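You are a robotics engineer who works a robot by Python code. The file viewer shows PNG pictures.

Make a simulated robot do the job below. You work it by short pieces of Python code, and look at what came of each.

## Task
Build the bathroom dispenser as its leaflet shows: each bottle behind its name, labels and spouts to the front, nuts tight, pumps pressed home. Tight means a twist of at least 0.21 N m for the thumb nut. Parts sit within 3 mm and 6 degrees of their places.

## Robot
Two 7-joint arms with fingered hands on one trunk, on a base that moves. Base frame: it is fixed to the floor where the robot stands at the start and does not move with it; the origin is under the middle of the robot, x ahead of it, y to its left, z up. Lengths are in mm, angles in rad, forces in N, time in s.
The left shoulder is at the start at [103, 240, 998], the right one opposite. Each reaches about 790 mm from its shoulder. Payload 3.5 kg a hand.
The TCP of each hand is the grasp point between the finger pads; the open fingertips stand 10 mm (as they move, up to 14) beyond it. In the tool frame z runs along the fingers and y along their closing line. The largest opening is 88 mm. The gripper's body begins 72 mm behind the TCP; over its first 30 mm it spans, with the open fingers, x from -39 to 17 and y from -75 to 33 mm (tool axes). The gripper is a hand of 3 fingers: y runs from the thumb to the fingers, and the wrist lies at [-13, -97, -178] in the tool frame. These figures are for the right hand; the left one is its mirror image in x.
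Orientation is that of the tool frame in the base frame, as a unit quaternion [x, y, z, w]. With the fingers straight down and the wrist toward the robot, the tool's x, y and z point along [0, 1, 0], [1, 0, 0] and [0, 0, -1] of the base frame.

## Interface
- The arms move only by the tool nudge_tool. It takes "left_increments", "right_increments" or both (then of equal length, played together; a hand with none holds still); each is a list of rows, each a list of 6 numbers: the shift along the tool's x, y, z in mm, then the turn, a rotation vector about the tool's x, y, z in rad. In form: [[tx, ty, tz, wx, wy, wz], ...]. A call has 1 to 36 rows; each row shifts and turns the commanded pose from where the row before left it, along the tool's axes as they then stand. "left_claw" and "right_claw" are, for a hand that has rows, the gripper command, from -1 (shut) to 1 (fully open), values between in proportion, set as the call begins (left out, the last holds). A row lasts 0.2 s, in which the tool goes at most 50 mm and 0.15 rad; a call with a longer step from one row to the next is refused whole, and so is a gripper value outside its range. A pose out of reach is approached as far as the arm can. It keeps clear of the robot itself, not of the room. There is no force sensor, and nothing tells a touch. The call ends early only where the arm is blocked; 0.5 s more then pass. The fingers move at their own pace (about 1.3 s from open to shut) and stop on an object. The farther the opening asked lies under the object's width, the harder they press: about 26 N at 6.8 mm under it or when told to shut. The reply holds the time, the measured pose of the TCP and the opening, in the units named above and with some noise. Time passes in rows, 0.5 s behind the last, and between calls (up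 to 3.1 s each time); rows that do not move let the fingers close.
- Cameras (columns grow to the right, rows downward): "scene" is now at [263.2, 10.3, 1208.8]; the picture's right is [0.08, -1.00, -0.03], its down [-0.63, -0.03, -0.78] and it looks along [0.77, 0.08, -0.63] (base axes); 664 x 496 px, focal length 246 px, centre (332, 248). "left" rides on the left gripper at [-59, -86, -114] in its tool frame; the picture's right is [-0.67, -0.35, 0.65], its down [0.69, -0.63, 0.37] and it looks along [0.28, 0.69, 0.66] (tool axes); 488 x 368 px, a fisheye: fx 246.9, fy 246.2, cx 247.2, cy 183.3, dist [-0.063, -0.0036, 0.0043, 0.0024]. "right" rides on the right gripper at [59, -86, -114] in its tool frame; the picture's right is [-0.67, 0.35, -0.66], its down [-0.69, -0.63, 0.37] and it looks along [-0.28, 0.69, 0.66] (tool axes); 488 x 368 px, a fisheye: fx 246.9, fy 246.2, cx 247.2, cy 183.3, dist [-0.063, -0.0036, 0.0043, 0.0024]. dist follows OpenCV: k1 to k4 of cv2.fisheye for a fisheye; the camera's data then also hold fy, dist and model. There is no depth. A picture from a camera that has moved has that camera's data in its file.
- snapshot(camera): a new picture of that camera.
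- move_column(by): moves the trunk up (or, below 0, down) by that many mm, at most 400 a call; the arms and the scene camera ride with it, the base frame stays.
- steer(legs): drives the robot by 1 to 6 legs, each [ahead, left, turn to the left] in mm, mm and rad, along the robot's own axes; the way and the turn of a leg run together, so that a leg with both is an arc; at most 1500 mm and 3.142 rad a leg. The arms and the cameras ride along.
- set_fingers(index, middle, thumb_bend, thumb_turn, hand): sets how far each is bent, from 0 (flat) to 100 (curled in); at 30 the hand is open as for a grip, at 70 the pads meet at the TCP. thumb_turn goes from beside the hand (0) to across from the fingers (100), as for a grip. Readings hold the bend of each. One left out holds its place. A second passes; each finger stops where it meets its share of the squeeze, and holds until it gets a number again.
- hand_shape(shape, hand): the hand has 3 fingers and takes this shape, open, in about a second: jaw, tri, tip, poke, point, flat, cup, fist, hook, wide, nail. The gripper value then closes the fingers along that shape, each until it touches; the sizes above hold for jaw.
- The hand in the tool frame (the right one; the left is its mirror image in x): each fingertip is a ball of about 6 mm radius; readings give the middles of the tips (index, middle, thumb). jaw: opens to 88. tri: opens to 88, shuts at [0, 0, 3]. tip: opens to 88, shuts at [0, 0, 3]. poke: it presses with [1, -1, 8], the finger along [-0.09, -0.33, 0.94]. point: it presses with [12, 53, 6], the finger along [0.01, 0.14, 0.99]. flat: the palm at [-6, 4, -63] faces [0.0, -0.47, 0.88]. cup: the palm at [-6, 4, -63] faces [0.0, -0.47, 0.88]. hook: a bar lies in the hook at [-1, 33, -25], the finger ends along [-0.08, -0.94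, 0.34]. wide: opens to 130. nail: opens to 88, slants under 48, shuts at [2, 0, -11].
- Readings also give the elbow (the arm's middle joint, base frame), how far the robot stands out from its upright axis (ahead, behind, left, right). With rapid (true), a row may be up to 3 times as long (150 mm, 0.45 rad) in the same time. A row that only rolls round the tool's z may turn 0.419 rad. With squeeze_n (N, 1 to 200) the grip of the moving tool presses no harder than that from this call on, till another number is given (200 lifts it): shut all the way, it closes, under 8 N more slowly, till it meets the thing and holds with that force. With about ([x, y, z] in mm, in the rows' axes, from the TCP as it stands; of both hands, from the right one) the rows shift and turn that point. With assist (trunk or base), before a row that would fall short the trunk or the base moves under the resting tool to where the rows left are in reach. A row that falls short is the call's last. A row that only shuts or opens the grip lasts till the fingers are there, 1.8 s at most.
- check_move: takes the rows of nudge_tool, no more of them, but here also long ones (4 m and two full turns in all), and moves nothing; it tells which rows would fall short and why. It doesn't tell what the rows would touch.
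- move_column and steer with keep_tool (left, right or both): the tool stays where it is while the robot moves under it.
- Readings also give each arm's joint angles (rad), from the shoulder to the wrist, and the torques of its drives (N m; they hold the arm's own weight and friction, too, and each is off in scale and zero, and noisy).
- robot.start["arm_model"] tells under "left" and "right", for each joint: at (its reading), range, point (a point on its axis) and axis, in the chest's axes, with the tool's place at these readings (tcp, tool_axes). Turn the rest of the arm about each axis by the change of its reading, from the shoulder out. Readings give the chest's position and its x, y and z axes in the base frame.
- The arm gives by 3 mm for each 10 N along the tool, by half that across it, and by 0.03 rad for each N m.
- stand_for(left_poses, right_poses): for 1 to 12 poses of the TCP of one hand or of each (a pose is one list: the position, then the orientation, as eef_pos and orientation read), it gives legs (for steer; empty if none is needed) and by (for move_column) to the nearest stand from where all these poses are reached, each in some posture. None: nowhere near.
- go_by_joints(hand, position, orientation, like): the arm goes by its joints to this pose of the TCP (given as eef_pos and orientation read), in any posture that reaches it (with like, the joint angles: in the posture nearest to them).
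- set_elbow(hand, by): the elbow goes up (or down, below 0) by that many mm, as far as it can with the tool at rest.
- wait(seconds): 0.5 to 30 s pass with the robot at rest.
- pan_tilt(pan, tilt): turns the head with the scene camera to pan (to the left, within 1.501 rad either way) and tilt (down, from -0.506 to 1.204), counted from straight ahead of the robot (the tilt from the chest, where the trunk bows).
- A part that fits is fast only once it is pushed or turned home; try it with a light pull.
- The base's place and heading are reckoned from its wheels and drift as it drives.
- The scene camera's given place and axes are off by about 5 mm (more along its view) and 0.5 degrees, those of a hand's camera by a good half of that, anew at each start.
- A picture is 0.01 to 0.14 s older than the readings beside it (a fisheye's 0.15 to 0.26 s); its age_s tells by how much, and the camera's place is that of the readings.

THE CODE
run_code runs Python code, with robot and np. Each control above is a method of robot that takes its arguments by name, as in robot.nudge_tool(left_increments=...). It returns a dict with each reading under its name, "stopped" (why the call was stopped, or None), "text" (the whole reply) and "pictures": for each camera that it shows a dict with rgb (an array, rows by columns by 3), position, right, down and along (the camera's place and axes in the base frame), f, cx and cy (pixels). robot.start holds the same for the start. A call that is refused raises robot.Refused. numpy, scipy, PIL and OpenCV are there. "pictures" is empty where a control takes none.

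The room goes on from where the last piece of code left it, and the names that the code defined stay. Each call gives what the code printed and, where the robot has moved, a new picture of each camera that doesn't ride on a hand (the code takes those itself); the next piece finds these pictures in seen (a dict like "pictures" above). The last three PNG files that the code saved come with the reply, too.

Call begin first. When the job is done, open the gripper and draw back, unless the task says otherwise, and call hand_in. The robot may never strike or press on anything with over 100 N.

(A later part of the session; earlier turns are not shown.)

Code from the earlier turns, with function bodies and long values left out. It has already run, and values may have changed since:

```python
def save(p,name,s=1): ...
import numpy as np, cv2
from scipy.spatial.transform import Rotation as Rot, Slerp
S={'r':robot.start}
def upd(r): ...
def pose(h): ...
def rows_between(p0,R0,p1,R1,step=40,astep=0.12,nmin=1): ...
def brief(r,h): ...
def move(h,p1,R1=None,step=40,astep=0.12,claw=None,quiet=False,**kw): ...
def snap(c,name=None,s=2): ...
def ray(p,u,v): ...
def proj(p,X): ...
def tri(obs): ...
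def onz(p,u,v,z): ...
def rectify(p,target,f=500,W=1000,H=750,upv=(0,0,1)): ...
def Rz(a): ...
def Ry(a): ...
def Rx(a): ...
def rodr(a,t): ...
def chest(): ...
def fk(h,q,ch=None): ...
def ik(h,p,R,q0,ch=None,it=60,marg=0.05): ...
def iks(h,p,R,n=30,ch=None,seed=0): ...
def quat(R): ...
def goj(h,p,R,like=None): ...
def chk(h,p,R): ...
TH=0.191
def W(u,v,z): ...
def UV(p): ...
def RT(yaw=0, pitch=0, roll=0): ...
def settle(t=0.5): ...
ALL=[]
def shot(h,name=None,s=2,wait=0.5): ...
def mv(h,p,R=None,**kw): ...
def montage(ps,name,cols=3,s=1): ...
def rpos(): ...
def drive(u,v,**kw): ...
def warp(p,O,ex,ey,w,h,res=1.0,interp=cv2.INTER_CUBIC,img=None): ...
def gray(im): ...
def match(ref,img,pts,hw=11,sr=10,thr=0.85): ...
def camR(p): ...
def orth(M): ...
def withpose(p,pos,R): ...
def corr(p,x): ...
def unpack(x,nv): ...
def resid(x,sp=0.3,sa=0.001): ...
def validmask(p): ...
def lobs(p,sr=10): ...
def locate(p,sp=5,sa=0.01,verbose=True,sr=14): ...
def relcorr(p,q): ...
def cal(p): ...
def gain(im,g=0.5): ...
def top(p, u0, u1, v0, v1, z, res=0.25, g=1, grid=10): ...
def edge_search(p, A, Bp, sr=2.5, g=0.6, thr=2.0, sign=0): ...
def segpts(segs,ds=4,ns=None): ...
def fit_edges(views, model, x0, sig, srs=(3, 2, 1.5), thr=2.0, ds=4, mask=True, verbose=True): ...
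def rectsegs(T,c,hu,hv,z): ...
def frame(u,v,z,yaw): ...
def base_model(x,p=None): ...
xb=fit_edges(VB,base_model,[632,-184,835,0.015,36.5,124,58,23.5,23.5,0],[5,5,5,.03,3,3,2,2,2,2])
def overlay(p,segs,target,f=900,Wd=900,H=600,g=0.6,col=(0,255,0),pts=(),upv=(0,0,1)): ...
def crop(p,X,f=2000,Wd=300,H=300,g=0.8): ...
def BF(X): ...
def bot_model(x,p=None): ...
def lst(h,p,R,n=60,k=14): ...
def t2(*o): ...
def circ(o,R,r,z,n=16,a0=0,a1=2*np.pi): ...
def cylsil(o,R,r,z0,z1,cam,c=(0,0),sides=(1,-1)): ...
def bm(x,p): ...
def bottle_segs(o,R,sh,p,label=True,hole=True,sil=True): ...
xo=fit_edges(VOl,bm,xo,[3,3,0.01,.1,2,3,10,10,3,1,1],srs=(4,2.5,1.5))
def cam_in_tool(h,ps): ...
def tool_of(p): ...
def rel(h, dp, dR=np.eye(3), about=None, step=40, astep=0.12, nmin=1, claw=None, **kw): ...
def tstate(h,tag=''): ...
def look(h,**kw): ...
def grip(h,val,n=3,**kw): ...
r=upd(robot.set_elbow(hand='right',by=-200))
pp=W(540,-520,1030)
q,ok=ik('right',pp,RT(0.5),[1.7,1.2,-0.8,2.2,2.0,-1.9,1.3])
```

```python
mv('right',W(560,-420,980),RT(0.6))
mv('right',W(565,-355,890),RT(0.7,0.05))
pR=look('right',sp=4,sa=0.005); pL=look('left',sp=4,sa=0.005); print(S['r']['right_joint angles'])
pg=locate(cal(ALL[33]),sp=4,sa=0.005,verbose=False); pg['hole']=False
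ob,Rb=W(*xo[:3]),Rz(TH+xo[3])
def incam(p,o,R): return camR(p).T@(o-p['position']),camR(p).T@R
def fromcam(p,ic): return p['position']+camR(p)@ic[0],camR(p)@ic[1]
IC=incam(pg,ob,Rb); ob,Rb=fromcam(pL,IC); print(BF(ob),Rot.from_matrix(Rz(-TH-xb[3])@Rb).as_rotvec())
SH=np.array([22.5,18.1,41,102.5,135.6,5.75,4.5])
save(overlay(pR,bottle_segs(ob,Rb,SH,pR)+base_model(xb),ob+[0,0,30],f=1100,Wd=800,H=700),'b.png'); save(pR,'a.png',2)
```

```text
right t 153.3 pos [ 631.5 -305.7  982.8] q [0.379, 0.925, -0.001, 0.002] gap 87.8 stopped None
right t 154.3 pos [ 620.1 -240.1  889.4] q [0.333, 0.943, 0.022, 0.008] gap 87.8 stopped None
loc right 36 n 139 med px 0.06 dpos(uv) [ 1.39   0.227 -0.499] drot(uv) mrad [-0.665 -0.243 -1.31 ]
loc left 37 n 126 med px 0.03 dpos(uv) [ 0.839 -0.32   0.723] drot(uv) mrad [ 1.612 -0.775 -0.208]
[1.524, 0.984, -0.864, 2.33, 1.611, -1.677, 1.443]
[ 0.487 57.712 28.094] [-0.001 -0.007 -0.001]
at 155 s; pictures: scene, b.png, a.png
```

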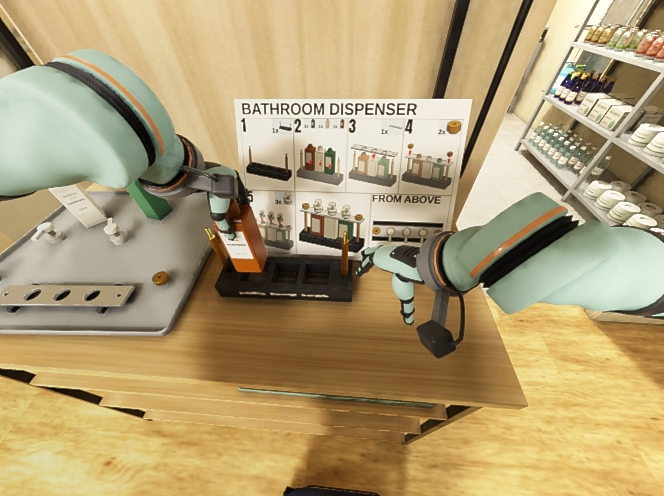

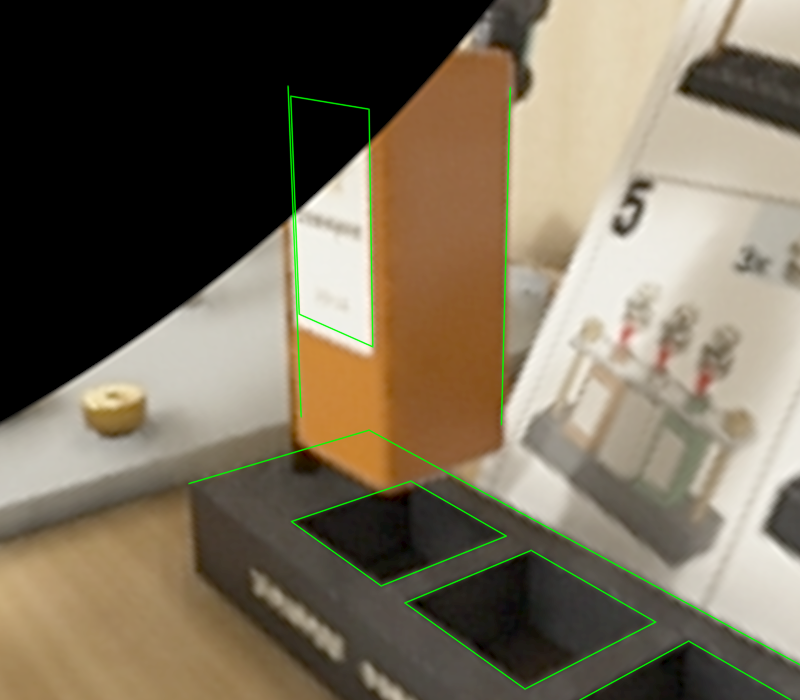

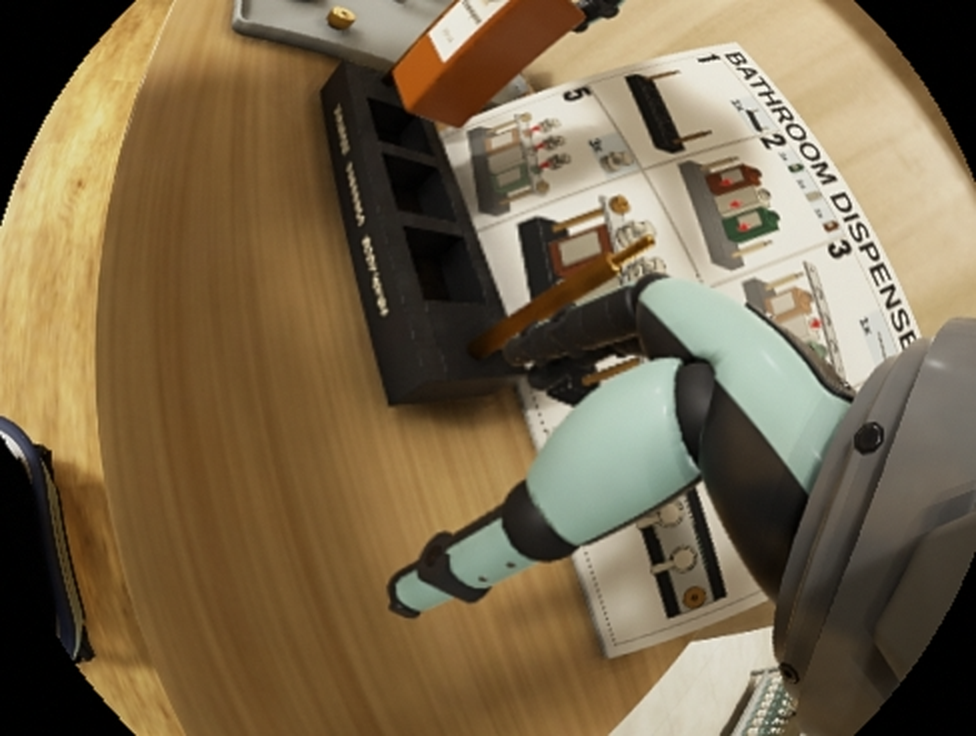

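```python
rel('left',[0,0,-16],step=8)
mv('right',W(560,-345,895),RT(0.8,0.15))
pR=look('right',sp=4,sa=0.005); pL=look('left',sp=4,sa=0.005)
RB=Rz(TH+xb[3]); OB=W(*xb[:3])
def bpose(x): return OB+RB@np.array(x[:3]),RB@Rot.from_rotvec(x[3:6]).as_matrix()
def unb(o,R): return np.r_[RB.T@(o-OB),Rot.from_matrix(RB.T@R).as_rotvec()]
def bm6(x,p):
    o,R=bpose(x); sh=x[6:]; s=bottle_segs(o,R,sh,p); f=lambda *a:o+R@np.array(a,float); hw=sh[0]; e=0.9
    if p.get('bottom',True): s+=[(f(-hw+e,-17,e),f(-hw+e,17,e)),(f(-17,-hw+e,e),f(17,-hw+e,e))]
    return s
pL['hole']=False;pR['hole']=False; pL['sides']=(1,-1)
x0=np.r_[unb(*fromcam(pL,IC)),SH]; x0[2]-=1.5; print(x0)
x=fit_edges([pL,pR],bm6,x0,[2,2,2,.02,.02,.03,1,.5,2,2,.01,.01,1.5],srs=(3,2,1.5),mask=False)
montage([overlay(p,bm6(x,p)+base_model(xb),bpose(x)[0]+[0,0,40],f=f_,Wd=700,H=750) for p,f_ in [(pL,1100),(pR,1300)]],'m.png',2)
```

```text
right t 157.1 pos [ 616.1 -233.3  893.8] q [0.288, 0.955, 0.068, 0.022] gap 87.8 stopped None
loc right 38 n 122 med px 0.07 dpos(uv) [ 0.048  0.321 -2.045] drot(uv) mrad [ 0.043 -1.672 -0.3  ]
loc left 39 n 119 med px 0.04 dpos(uv) [ 0.939 -0.222 -0.088] drot(uv) mrad [-0.724 -2.619 -1.477]
[  0.917  58.079  10.423  -0.002  -0.008  -0.001  22.5    18.1    41.    102.5   135.6     5.75    4.5  ]
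fit [ -1.013  56.491  11.916  -0.014  -0.005  -0.018  23.212  18.398  39.032 102.835 135.6     5.75    5.434] n 191 med px 0.17
at 158 s; pictures: scene, m.png
```

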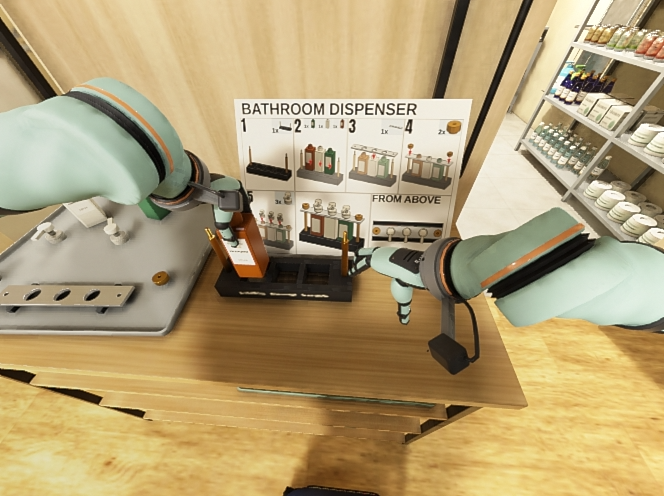

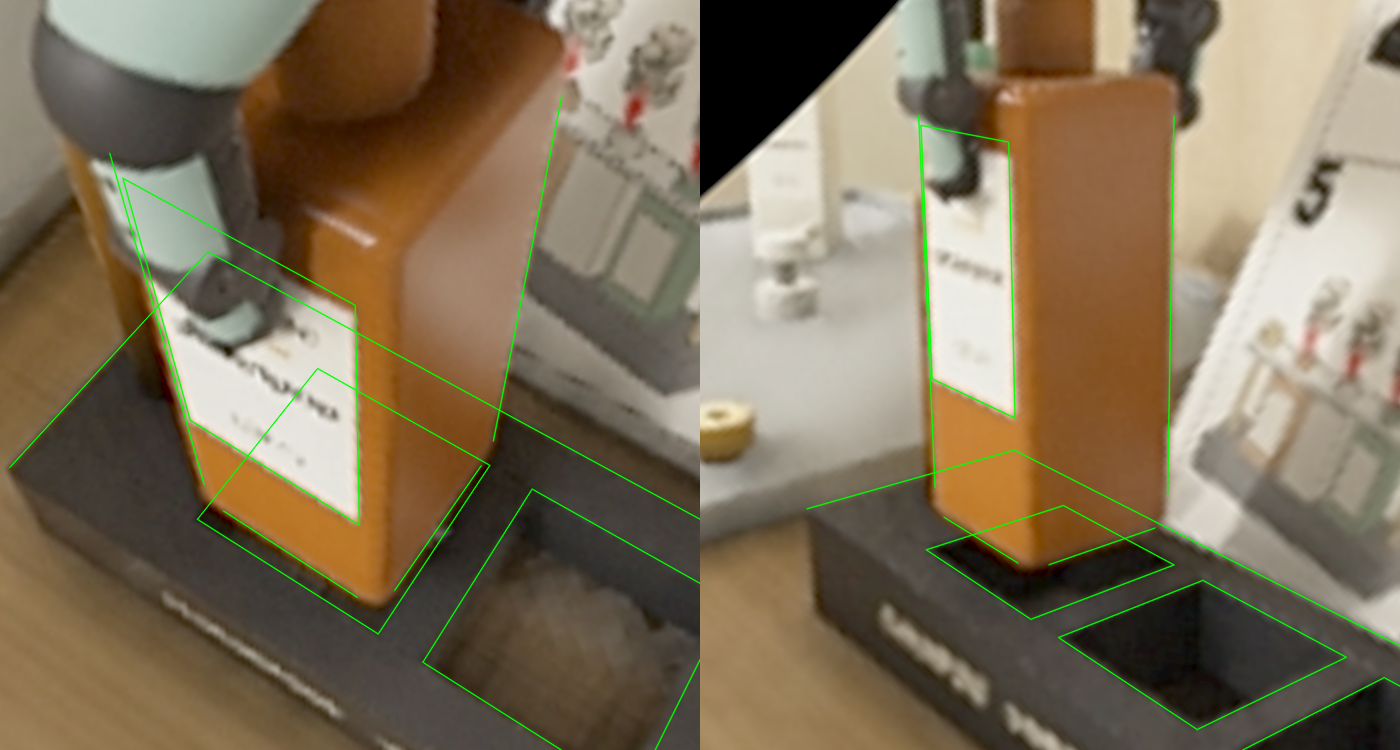

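```python
SH=x[6:].copy()
def correct(h,o,R,ot,Rt_,**kw):
    # rigidly move the hand so that the held part goes from (o,R) to (ot,Rt_)
    dR=Rt_@R.T; tp=pose(h)[0]+OFF.get(h,0)
    return rel(h,ot-o+(dR-np.eye(3))@(tp-o),dR,**kw)
OFF={}
def meas_bottle(x,show=True,bottom=True):
    global pL,pR
    pR=look('right',sp=4,sa=0.005,verbose=False); pL=look('left',sp=4,sa=0.005,wait=0,verbose=False)
    for p in (pL,pR): p['hole']=False; p['bottom']=bottom
    x0=np.r_[unb(*fromcam(pL,IC)),SH]
    x=fit_edges([pL,pR],bm6,x0,[2,2,2,.02,.02,.03,.01,.01,.01,.01,.01,.01,.01],srs=(2.5,1.5),mask=False,verbose=False)
    print('pred',x0[:6],'fit',x[:6])
    if show: montage([overlay(p,bm6(x,p),bpose(x)[0]+[0,0,40],f=f_,Wd=700,H=750) for p,f_ in [(pL,1100),(pR,1300)]],'m.png',2)
    return x
IC=incam(pL,*bpose(x))
correct('left',*bpose(x),*bpose([-0.2,58.2,4,0,0,0]),step=5)
x=meas_bottle(x); tstate('left')
```

```text
pred [ 0.572 57.342  4.755 -0.001 -0.002  0.005] fit [ 0.593 57.153  4.469 -0.005  0.001  0.005]
 left uvz [ 633.538 -127.388  936.6  ] rot [13.1  3.  34.4] gap 33.8 bend [52.0, 52.0, 55.0, 100.0] tq [11.87, 3.34, 4.81, -1.52, -0.5, -0.05, -0.03]
at 160 s; pictures: scene, m.png
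```

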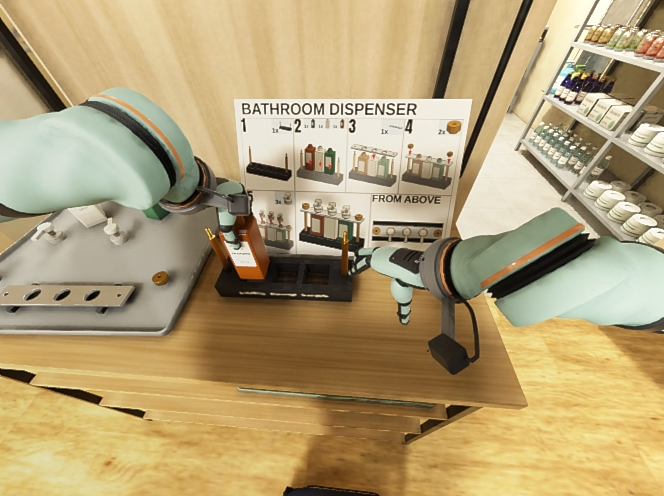

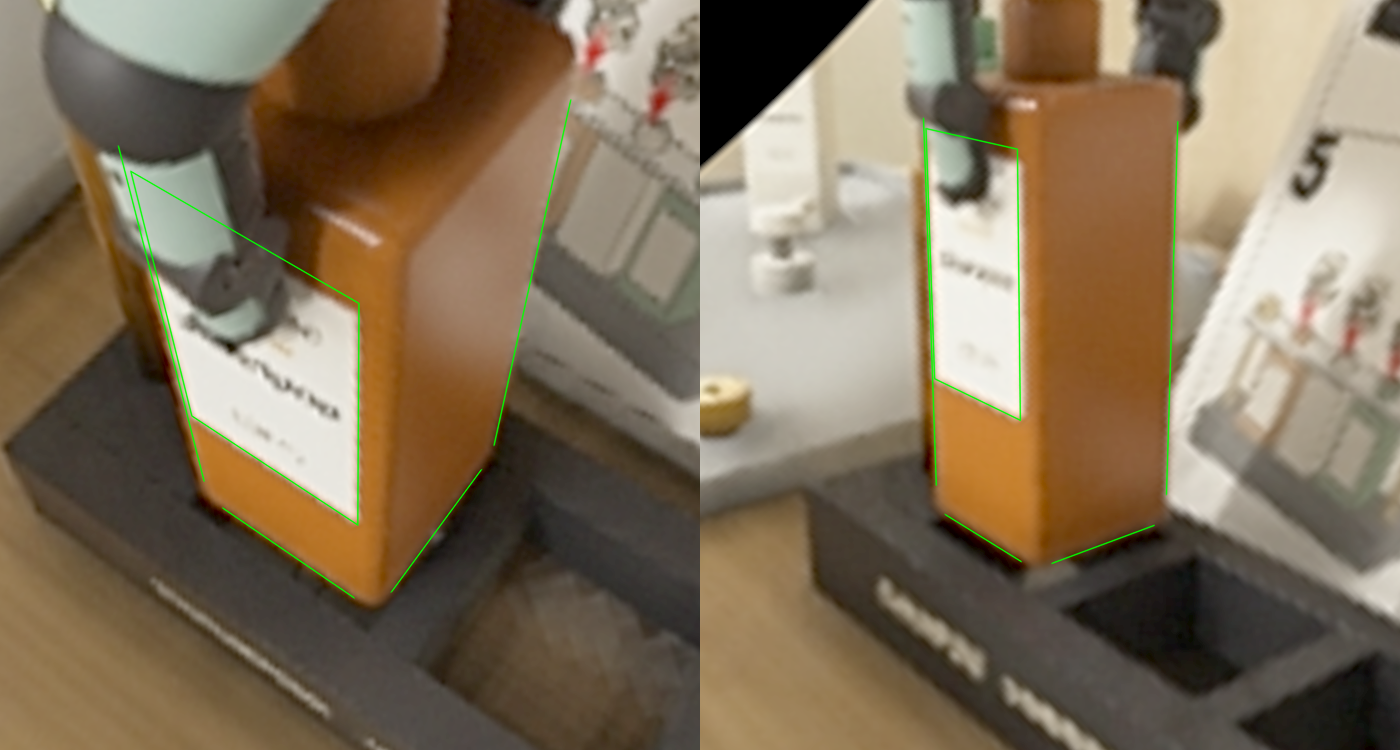

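```python
correct('left',*bpose(x),*bpose([-0.2,58.2,2.5,0,0,0]),step=5); tstate('left')
def down(h,d,n,stop=1.6,step=2,pr=True):
    z0=pose(h)[0][2]
    for i in range(n):
        rel(h,[0,0,-d],step=step); lag=pose(h)[0][2]-(z0-d*(i+1))
        if pr: tstate(h,'lag %.1f'%lag)
        if lag>stop: return False
    return True
down('left',3,4)
x=meas_bottle(x,bottom=False)
```

```text
left uvz [ 632.435 -126.767  935.2  ] rot [20.5  6.6 27.2] gap 33.8 bend [52.0, 52.0, 55.0, 100.0] tq [11.6, 3.73, 4.95, -1.71, -0.55, -0.03, -0.05]
lag -0.4 left uvz [ 633.18  -126.606  931.8  ] rot [20.2  3.7 27.2] gap 33.8 bend [52.0, 52.0, 55.0, 100.0] tq [11.88, 2.87, 4.77, -1.53, -0.5, -0.07, 0.02]
lag -0.5 left uvz [ 632.175 -126.004  928.7  ] rot [20.2  3.7 27.2] gap 33.8 bend [52.0, 52.0, 55.0, 100.0] tq [11.67, 3.07, 4.78, -1.56, -0.5, -0.1, -0.02]
lag 0.1 left uvz [ 631.159 -126.521  926.3  ] rot [20.2  3.7 24.4] gap 33.8 bend [52.0, 52.0, 55.0, 100.0] tq [11.47, 3.96, 4.88, -1.63, -0.52, -0.03, -0.07]
lag 0.1 left uvz [ 631.238 -126.638  923.3  ] rot [20.2  3.7 24.4] gap 33.8 bend [52.0, 52.0, 55.0, 100.0] tq [11.41, 3.93, 4.96, -1.27, -0.57, -0.02, 0.01]
pred [-1.16  59.683 -9.617  0.007 -0.    -0.003] fit [ -0.235  58.778 -10.485   0.002  -0.012  -0.01 ]
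at 165 s; pictures: scene, m.png
```

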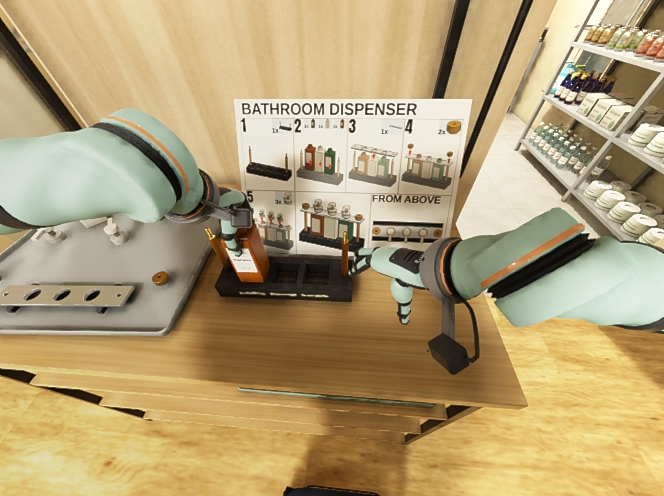

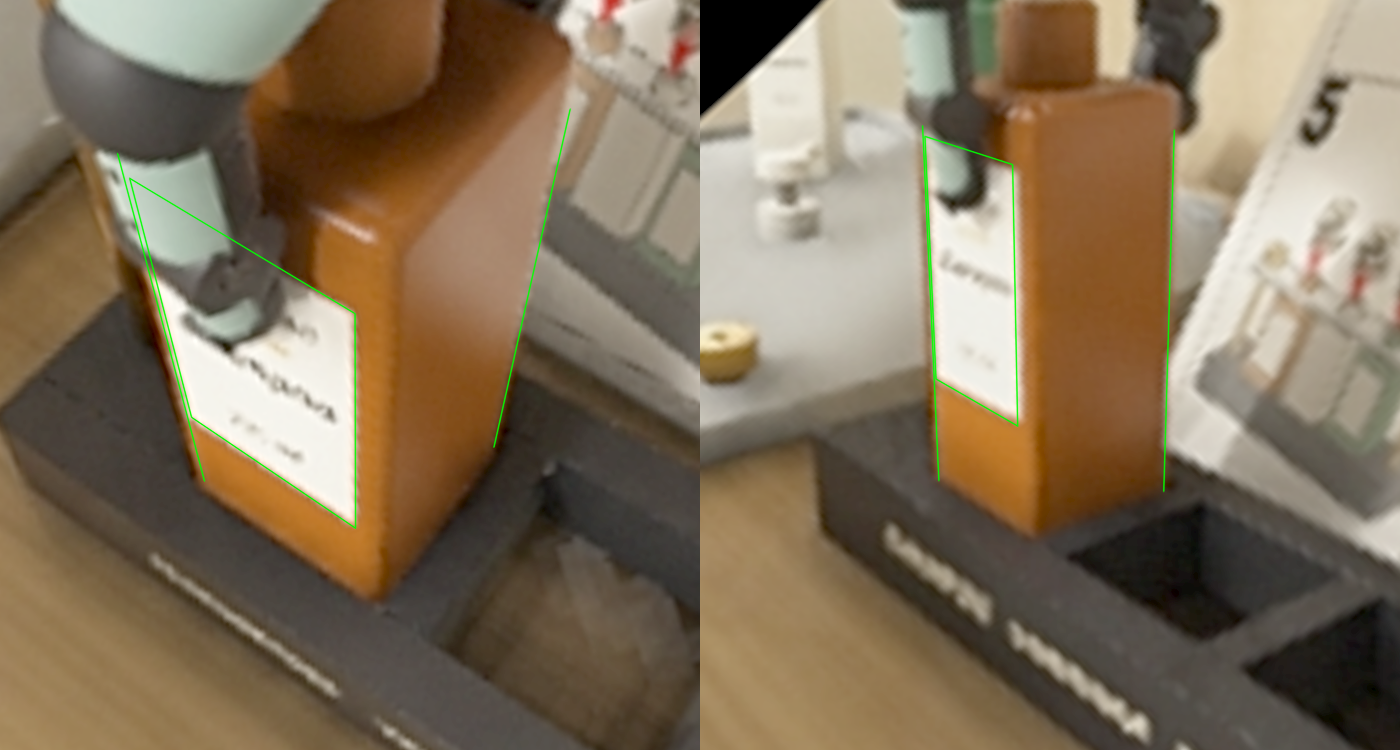

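```python
rel('left',W(0.6,-0.3,0))
down('left',3,8,stop=1.3)
x=meas_bottle(x,bottom=False)
```

```text
lag 2.4 left uvz [ 633.788 -126.621  922.4  ] rot [22.1  7.8 27.2] gap 33.8 bend [52.0, 52.0, 55.0, 100.0] tq [11.86, 3.16, 4.81, -1.34, -0.54, -0.06, -0.03]
pred [ -0.397  59.479 -12.009   0.007   0.     -0.003] fit [  0.254  58.727 -12.797   0.004  -0.009  -0.009]
at 166 s; pictures: scene, m.png
```

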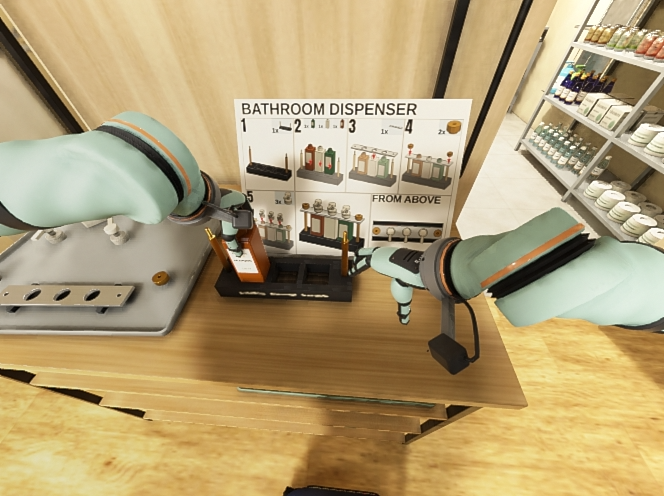

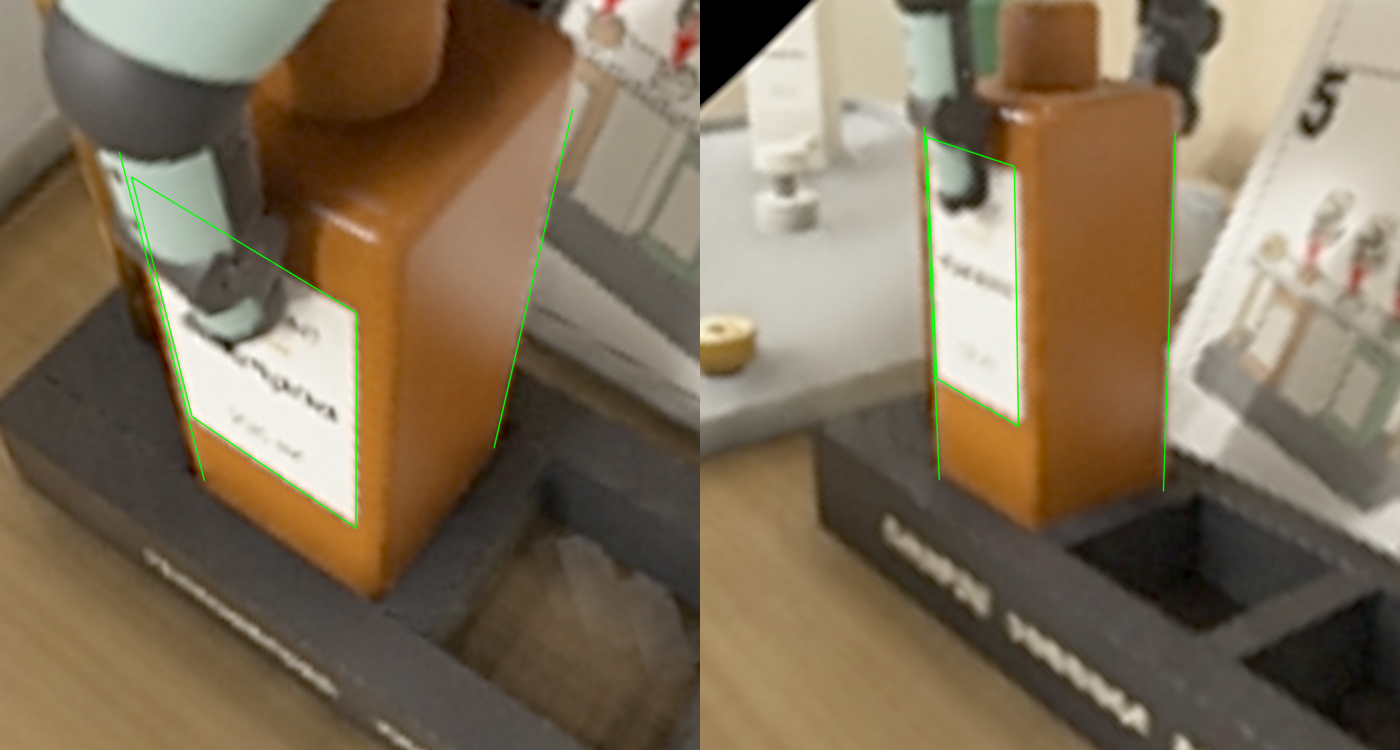

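```python
def tq(h): return np.array(S['r'][h+'_joint torques'])
def jac(h):
    x,T,P,A=fk(h,S['r'][h+'_joint angles']); return np.cross(A,x-P),A
TSIG=np.array([.35,.45,.2,.2,.06,.06,.05])
def force(h,t0):
    Jv,Jw=jac(h); d=tq(h)-t0
    A=np.c_[Jv/1000,Jw]/TSIG[:,None]; A=np.r_[A,np.c_[np.zeros((3,3)),np.eye(3)/0.15]]
    w=np.linalg.lstsq(A,np.r_[-d/TSIG,0,0,0],rcond=None)[0]
    return UV(w[:3])   # force on the tool, table axes
def down(h,d,n,fmax=5,t0=None,step=2):
    z0=pose(h)[0][2]; t0=tq(h) if t0 is None else t0
    for i in range(n):
        r=rel(h,[0,0,-d],step=step); F=force(h,t0); p=UV(pose(h)[0])
        print('cmd %.1f'%(d*(i+1)),'pos',p,'lag %.1f'%(p[2]-(z0-d*(i+1))),'F',F.round(1),'gap',r[h+'_finger_gap'])
        if F[2]>fmax or r['stopped']: return False
    return True
down('left',2.5,9,fmax=5)
x=meas_bottle(x,bottom=False)
```

```text
cmd 2.5 pos [ 633.674 -127.21   917.2  ] lag -2.8 F [-0.7 -0.   0.6] gap 33.8
cmd 5.0 pos [ 633.731 -126.916  914.9  ] lag -2.6 F [-0.4  0.2  0.4] gap 33.8
cmd 7.5 pos [ 632.825 -126.333  912.1  ] lag -2.9 F [-0.8  0.1  0.2] gap 33.8
cmd 10.0 pos [ 633.123 -126.9    909.6  ] lag -2.9 F [ 0.3 -0.6 -1.1] gap 34.0
cmd 12.5 pos [ 632.992 -124.94   907.5  ] lag -2.5 F [ 0.2 -1.1  0.3] gap 34.0
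cmd 15.0 pos [ 632.761 -125.608  907.4  ] lag -0.1 F [ 0.3 -0.7  3.2] gap 34.0
cmd 17.5 pos [ 632.625 -125.785  906.9  ] lag 1.9 F [-0.3  0.3  9.6] gap 33.8
pred [  0.083  59.011 -25.334   0.009  -0.007  -0.002] fit [  0.515  58.85  -25.259   0.011  -0.017  -0.005]
at 172 s; pictures: scene, m.png
```

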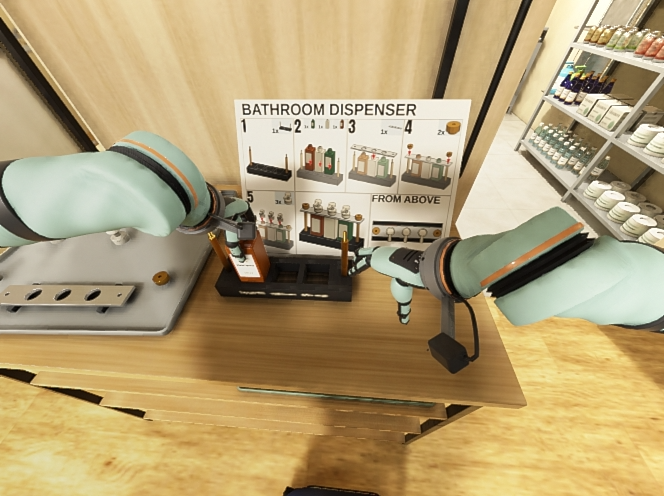

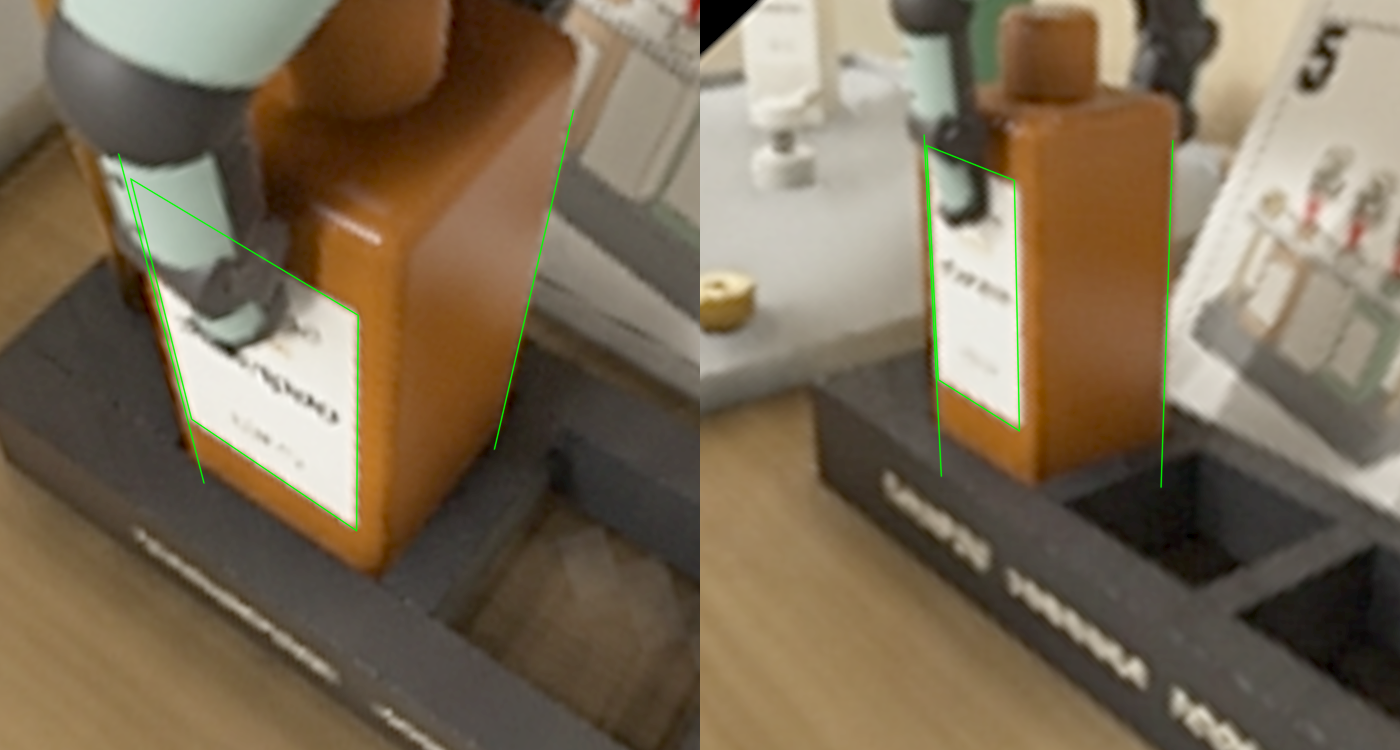

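```python
rel('left',[0,0,3])
grip('left',0.6,n=5)
rel('left',[0,0,90],step=20)
pR=look('right',sp=4,sa=0.005); pL=look('left',sp=4,sa=0.005,wait=0)
for p in (pL,pR): p['bottom']=False
pR['hole']=False
def bm6b(x,p):
    o,R=bpose(x); sh=x[6:]; s=bottle_segs(o,R,sh,p); return s
x1=fit_edges([pL,pR],bm6b,np.r_[0,58.2,-26,0,0,0,SH],[2,2,2,.02,.02,.03,.01,.01,.01,.01,1,.3,.01],srs=(2.5,1.5))
xb1=fit_edges([pL,pR],base_model,xb,[2,2,1,.02]+[.001]*6)
montage([overlay(p,bm6b(x1,p)+base_model(xb),bpose(x1)[0]+[0,0,70],f=f_,Wd=700,H=750) for p,f_ in [(pL,1100),(pR,1200)]],'m.png',2)
```

```text
gap 67.4 [38.0, 38.0, 40.0, 98.0] [[-5.0, 40.5, 3.4], [8.8, 41.8, 3.1], [0.1, -42.0, 2.1]] None
loc right 48 n 119 med px 0.07 dpos(uv) [-0.262  0.21  -0.465] drot(uv) mrad [ 0.764 -2.122 -2.017]
loc left 49 n 155 med px 0.05 dpos(uv) [1.822 0.333 0.531] drot(uv) mrad [ 0.231 -0.282 -0.576]
fit [ -0.233  58.259 -24.33    0.002  -0.007  -0.001  23.214  18.399  39.032 102.835 136.9     5.726   5.434] n 190 med px 0.14
fit [ 632.722 -184.059  836.927    0.017   37.136  125.349   58.242   23.566   23.683   -0.279] n 345 med px 0.16
at 177 s; pictures: scene, m.png
```

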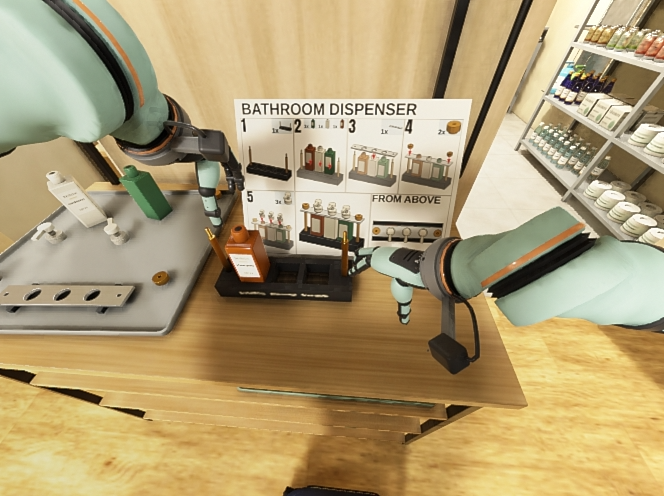

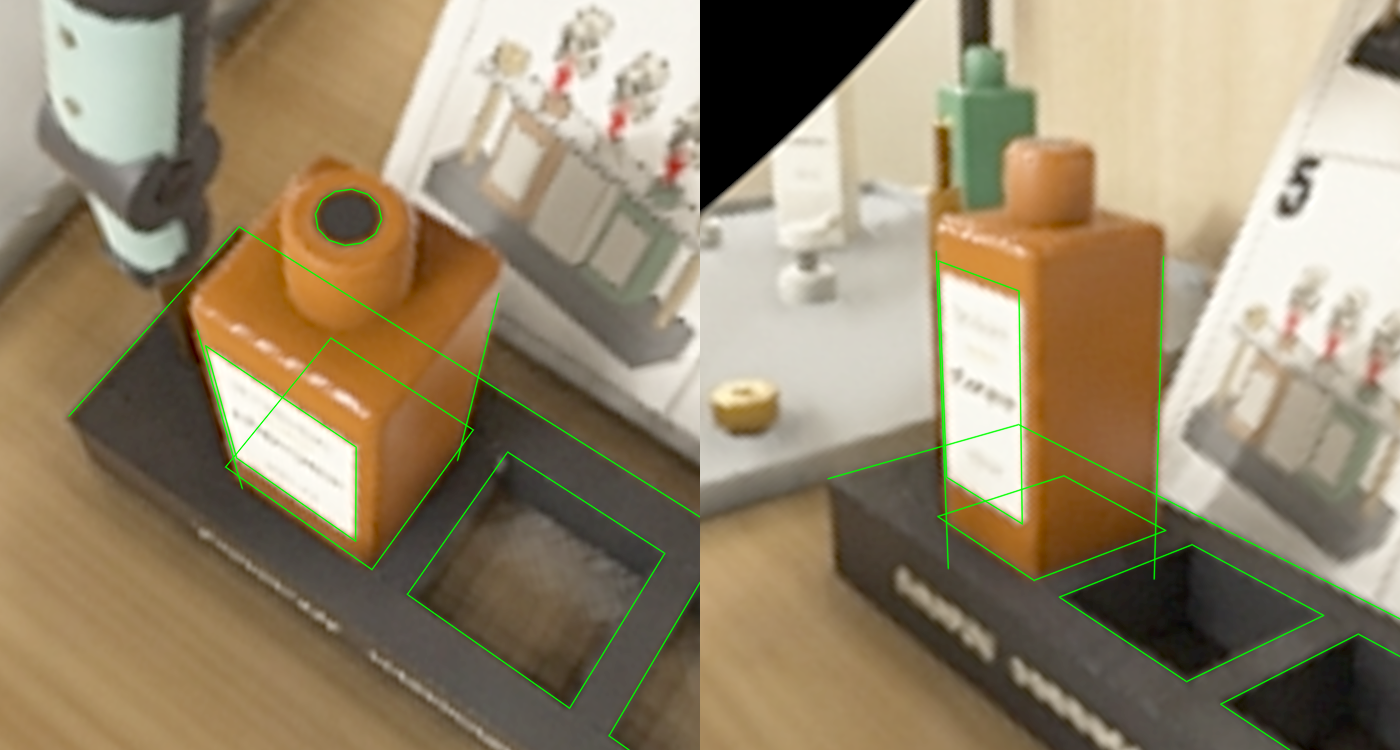

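```python
SH[4]=136.9
def park_right():
    u,v,_=rpos(); mv('right',W(u+450,v-110,1020),RT(0.6,0.1),quiet=True); print('R',S['r']['right_joint angles'])
rel('right',W(-10,-25,0)); park_right()
mv('left',W(620,-110,1040),RT(0),claw=1)
drive(108,90)
VW=[]
for p_,R_ in [(W(720,330,1010),RT(0.2)),(W(770,380,1000),RT(0.6)),(W(790,340,990),RT(0.6))]:
    mv('left',p_,R_,quiet=True); VW.append(cal(shot('left',wait=1.0))); print(UV(pose('left')[0]),VW[-1]['q'])
for i,p in enumerate(VW): save(p,'v%d.png'%i,2)
```

```text
R [1.761, 1.316, -0.665, 2.313, 2.072, -1.709, 1.41]
left t 180.0 pos [ 627.7    8.1 1040.9] q [0.636, 0.771, 0.001, 0.0] gap 87.6 stopped None
robot [111.314  92.653  -0.008] None
[ 721.605  328.076 1010.8  ] [ 1.934  1.325 -1.105  1.775  1.916 -1.885  1.688]
[ 768.214  381.601 1001.5  ] [ 1.969  1.246 -1.218  1.531  1.861 -1.998  1.941]
[792.31  339.766 988.8  ] [ 1.988  1.093 -1.25   1.412  1.831 -2.012  1.981]
at 191 s; pictures: scene, v0.png, v1.png, v2.png
```

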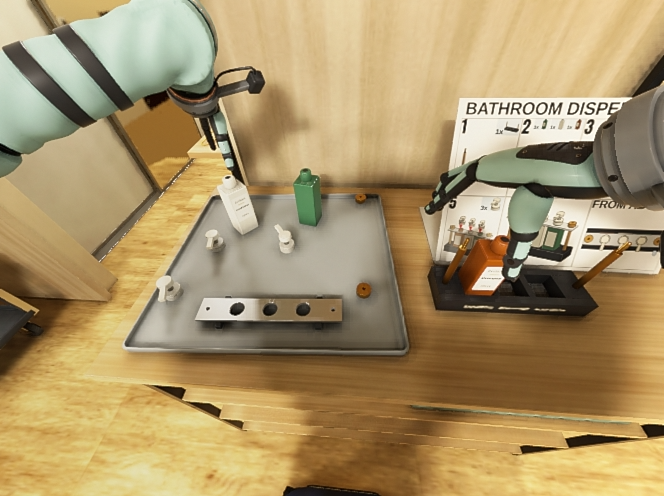

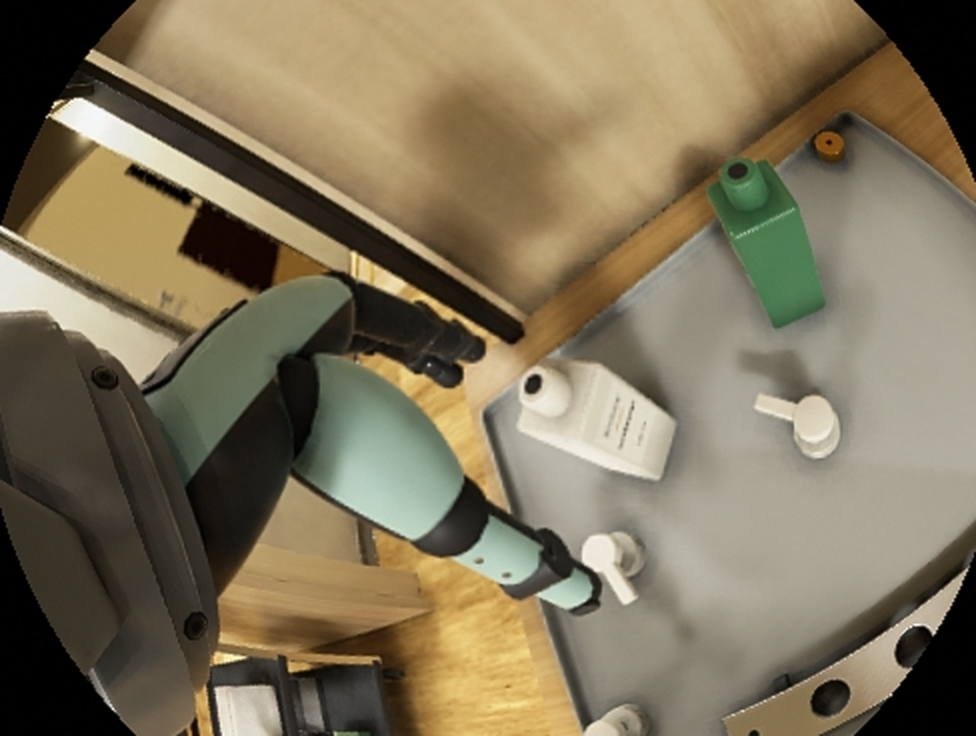

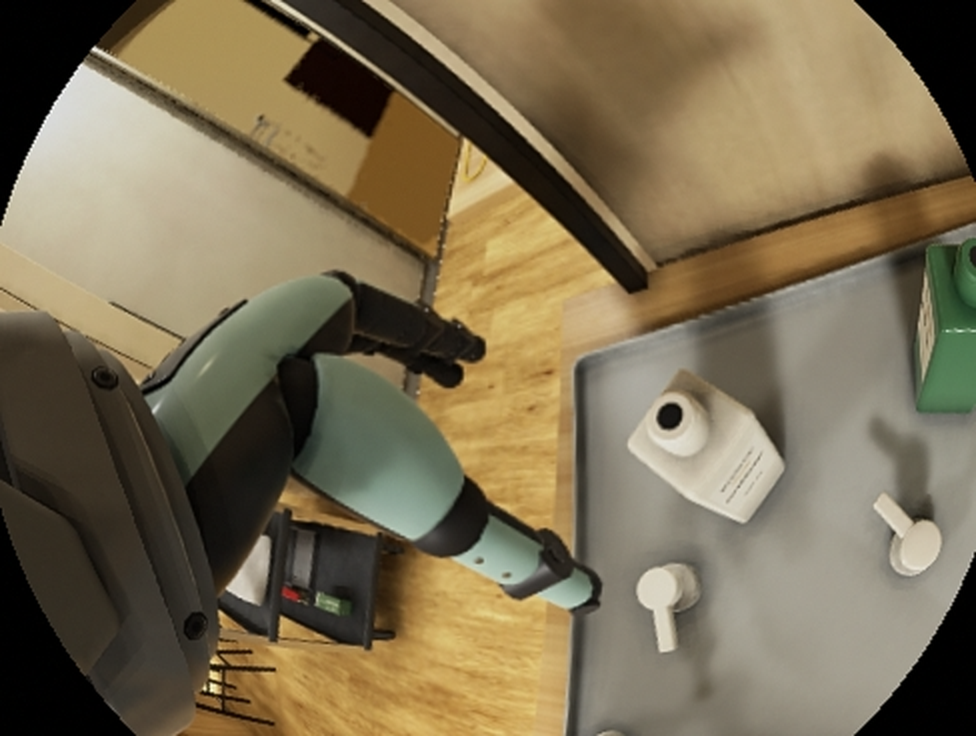

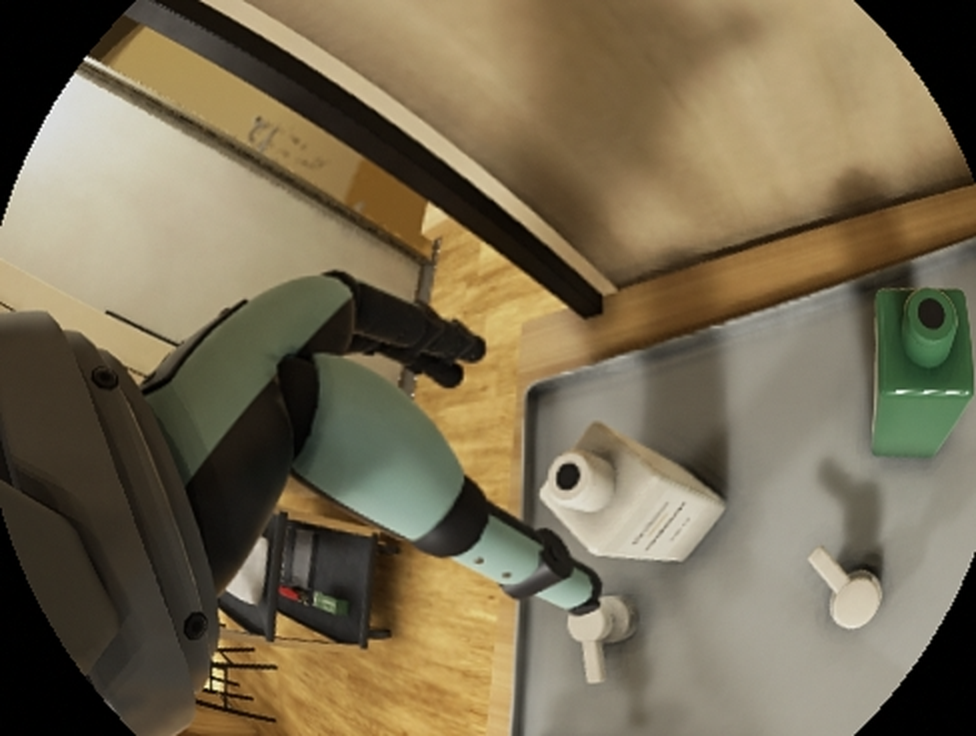

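```python
nw=t2((VW[0],534,384),(VW[1],670,415),(VW[2],567,475))
c1=t2((VW[0],677,422),(VW[1],784,466),(VW[2],725,504)); c2=t2((VW[0],657,479),(VW[1],744,521),(VW[2],683,561))
print('yaw',np.arctan2(c2[1]-c1[1],c2[0]-c1[0])-np.pi/2)
ng=t2((VW[0],738,172),(VW[2],930,312))
g1=t2((VW[0],778,328),(VW[1],917,411),(VW[2],872,454)); g2=t2((VW[0],826,305),(VW[2],934,456))
print('green side dir',np.arctan2(g1[1]-g2[1],g1[0]-g2[0]))
def bm4(x,p):
    o,R=W(*x[:3]),Rz(TH+x[3]); s=bottle_segs(o,R,SH,p); hw=SH[0]; e=0.9
    for k in p.get('faces',()):   # bottom edges; 0 front,1 right,2 back,3 left
        Rk=R@Rz(k*np.pi/2); s.append((o+Rk@np.array([-hw+e,-17,e]),o+Rk@np.array([-hw+e,17,e])))
    return s
for p in VW: p['label']=False; p['faces']=(0,)
VW[1]['faces']=(0,1);VW[2]['faces']=(0,1)
xw=fit_edges(VW,bm4,[nw[0],nw[1],805,np.arctan2(c2[1]-c1[1],c2[0]-c1[0])-np.pi/2],[3,3,2,.1],srs=(3,2,1.5))
montage([overlay(p,bm4(xw,p),W(xw[0],xw[1],880),f=800,Wd=460,H=560,g=1) for p in VW],'m.png')
save(rectify(VW[0],W(xw[0],xw[1],875),f=1600,W=500,H=600),'lab.png')
```

```text
[793.575 349.048 940.873] [0.582 0.91  0.763]
[795.761 319.205 804.308] [0.537 0.822 1.119]
[762.347 346.626 811.243] [1.422 1.224 1.071]
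yaw 0.8835911747009653
[827.998 193.627 937.655] [0.099 0.099]
[810.017 218.726 806.27 ] [1.038 0.606 1.39 ]
[799.275 177.27  808.6  ] [0.125 0.125]
green side dir 1.3172318753141985
fit [793.125 348.977 805.044   0.863] n 208 med px 0.27
at 191 s; pictures: m.png, lab.png
```

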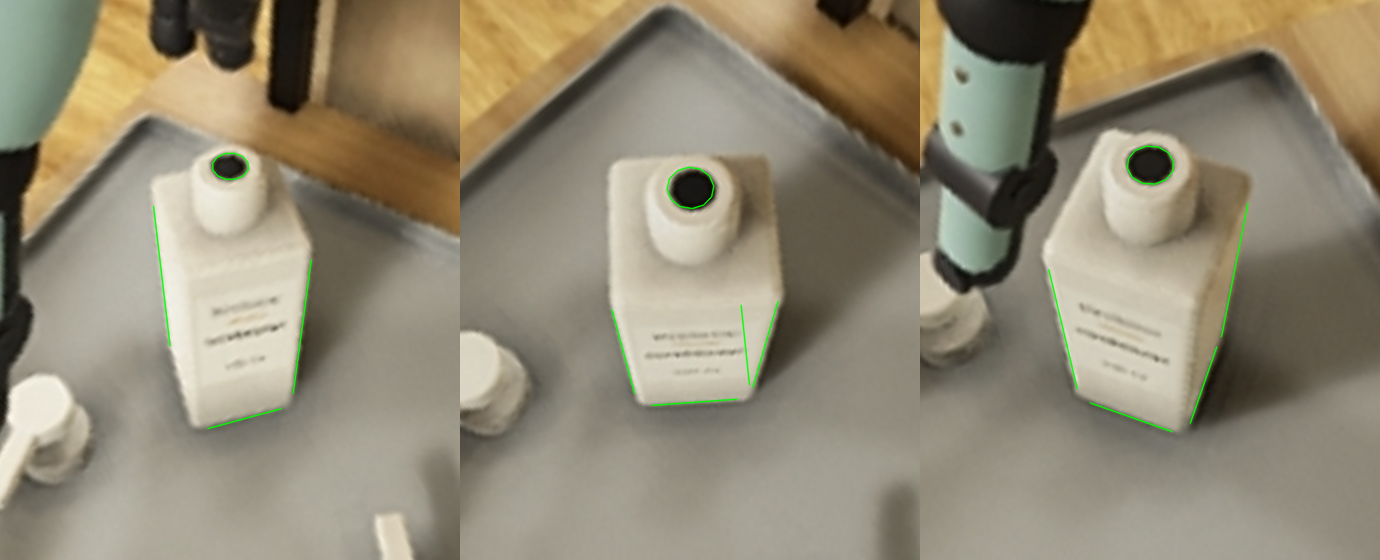

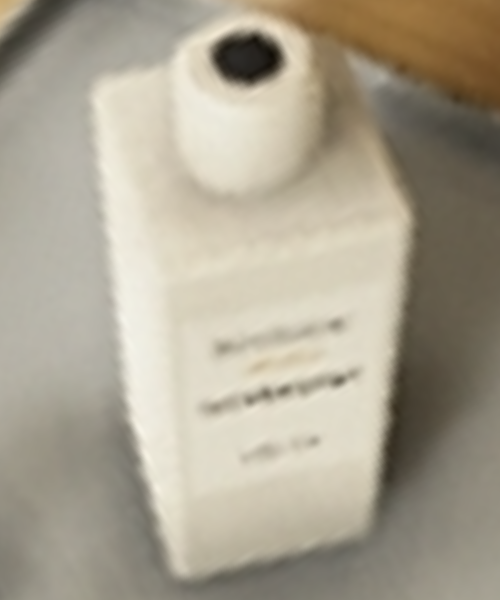

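```python
def servo(h,pt,R,n=1,loc=False,**kw):
    for i in range(n):
        p=cal(shot(h,wait=0.5)); 
        if loc: p=locate(p,sp=4,sa=0.005,verbose=False)
        tp,tR=tool_of(p); print('servo err',UV(pt-tp)); rel(h,pt-tp,R@tR.T,**kw)
Rg=RT(xw[3]); mv('left',W(xw[0],xw[1],975),Rg); servo('left',W(xw[0],xw[1],975),Rg)
rel('left',[0,0,-74],step=20)
p=cal(shot('left')); tp,tR=tool_of(p); print(UV(tp)); p.update(label=False,hole=False,faces=(0,1))
x=fit_edges([p],bm4,xw,[3,3,.3,.03],srs=(3,2,1.5))
save(overlay(p,bm4(x,p),W(xw[0],xw[1],880),f=600,Wd=700,H=600,pts=[tp],g=1),'a.png')
print(S['r']['left_joint angles'])
```

```text
left t 191.8 pos [710.9 494.  975.4] q [0.257, 0.966, -0.001, 0.0] gap 87.8 stopped None
servo err [ 2.032 -1.334 -0.689]
[792.42  348.613 898.359]
fit [792.835 348.941 804.991   0.856] n 40 med px 0.16
[1.892, 1.044, -1.374, 1.435, 1.765, -1.998, 2.32]
at 195 s; pictures: scene, a.png
```

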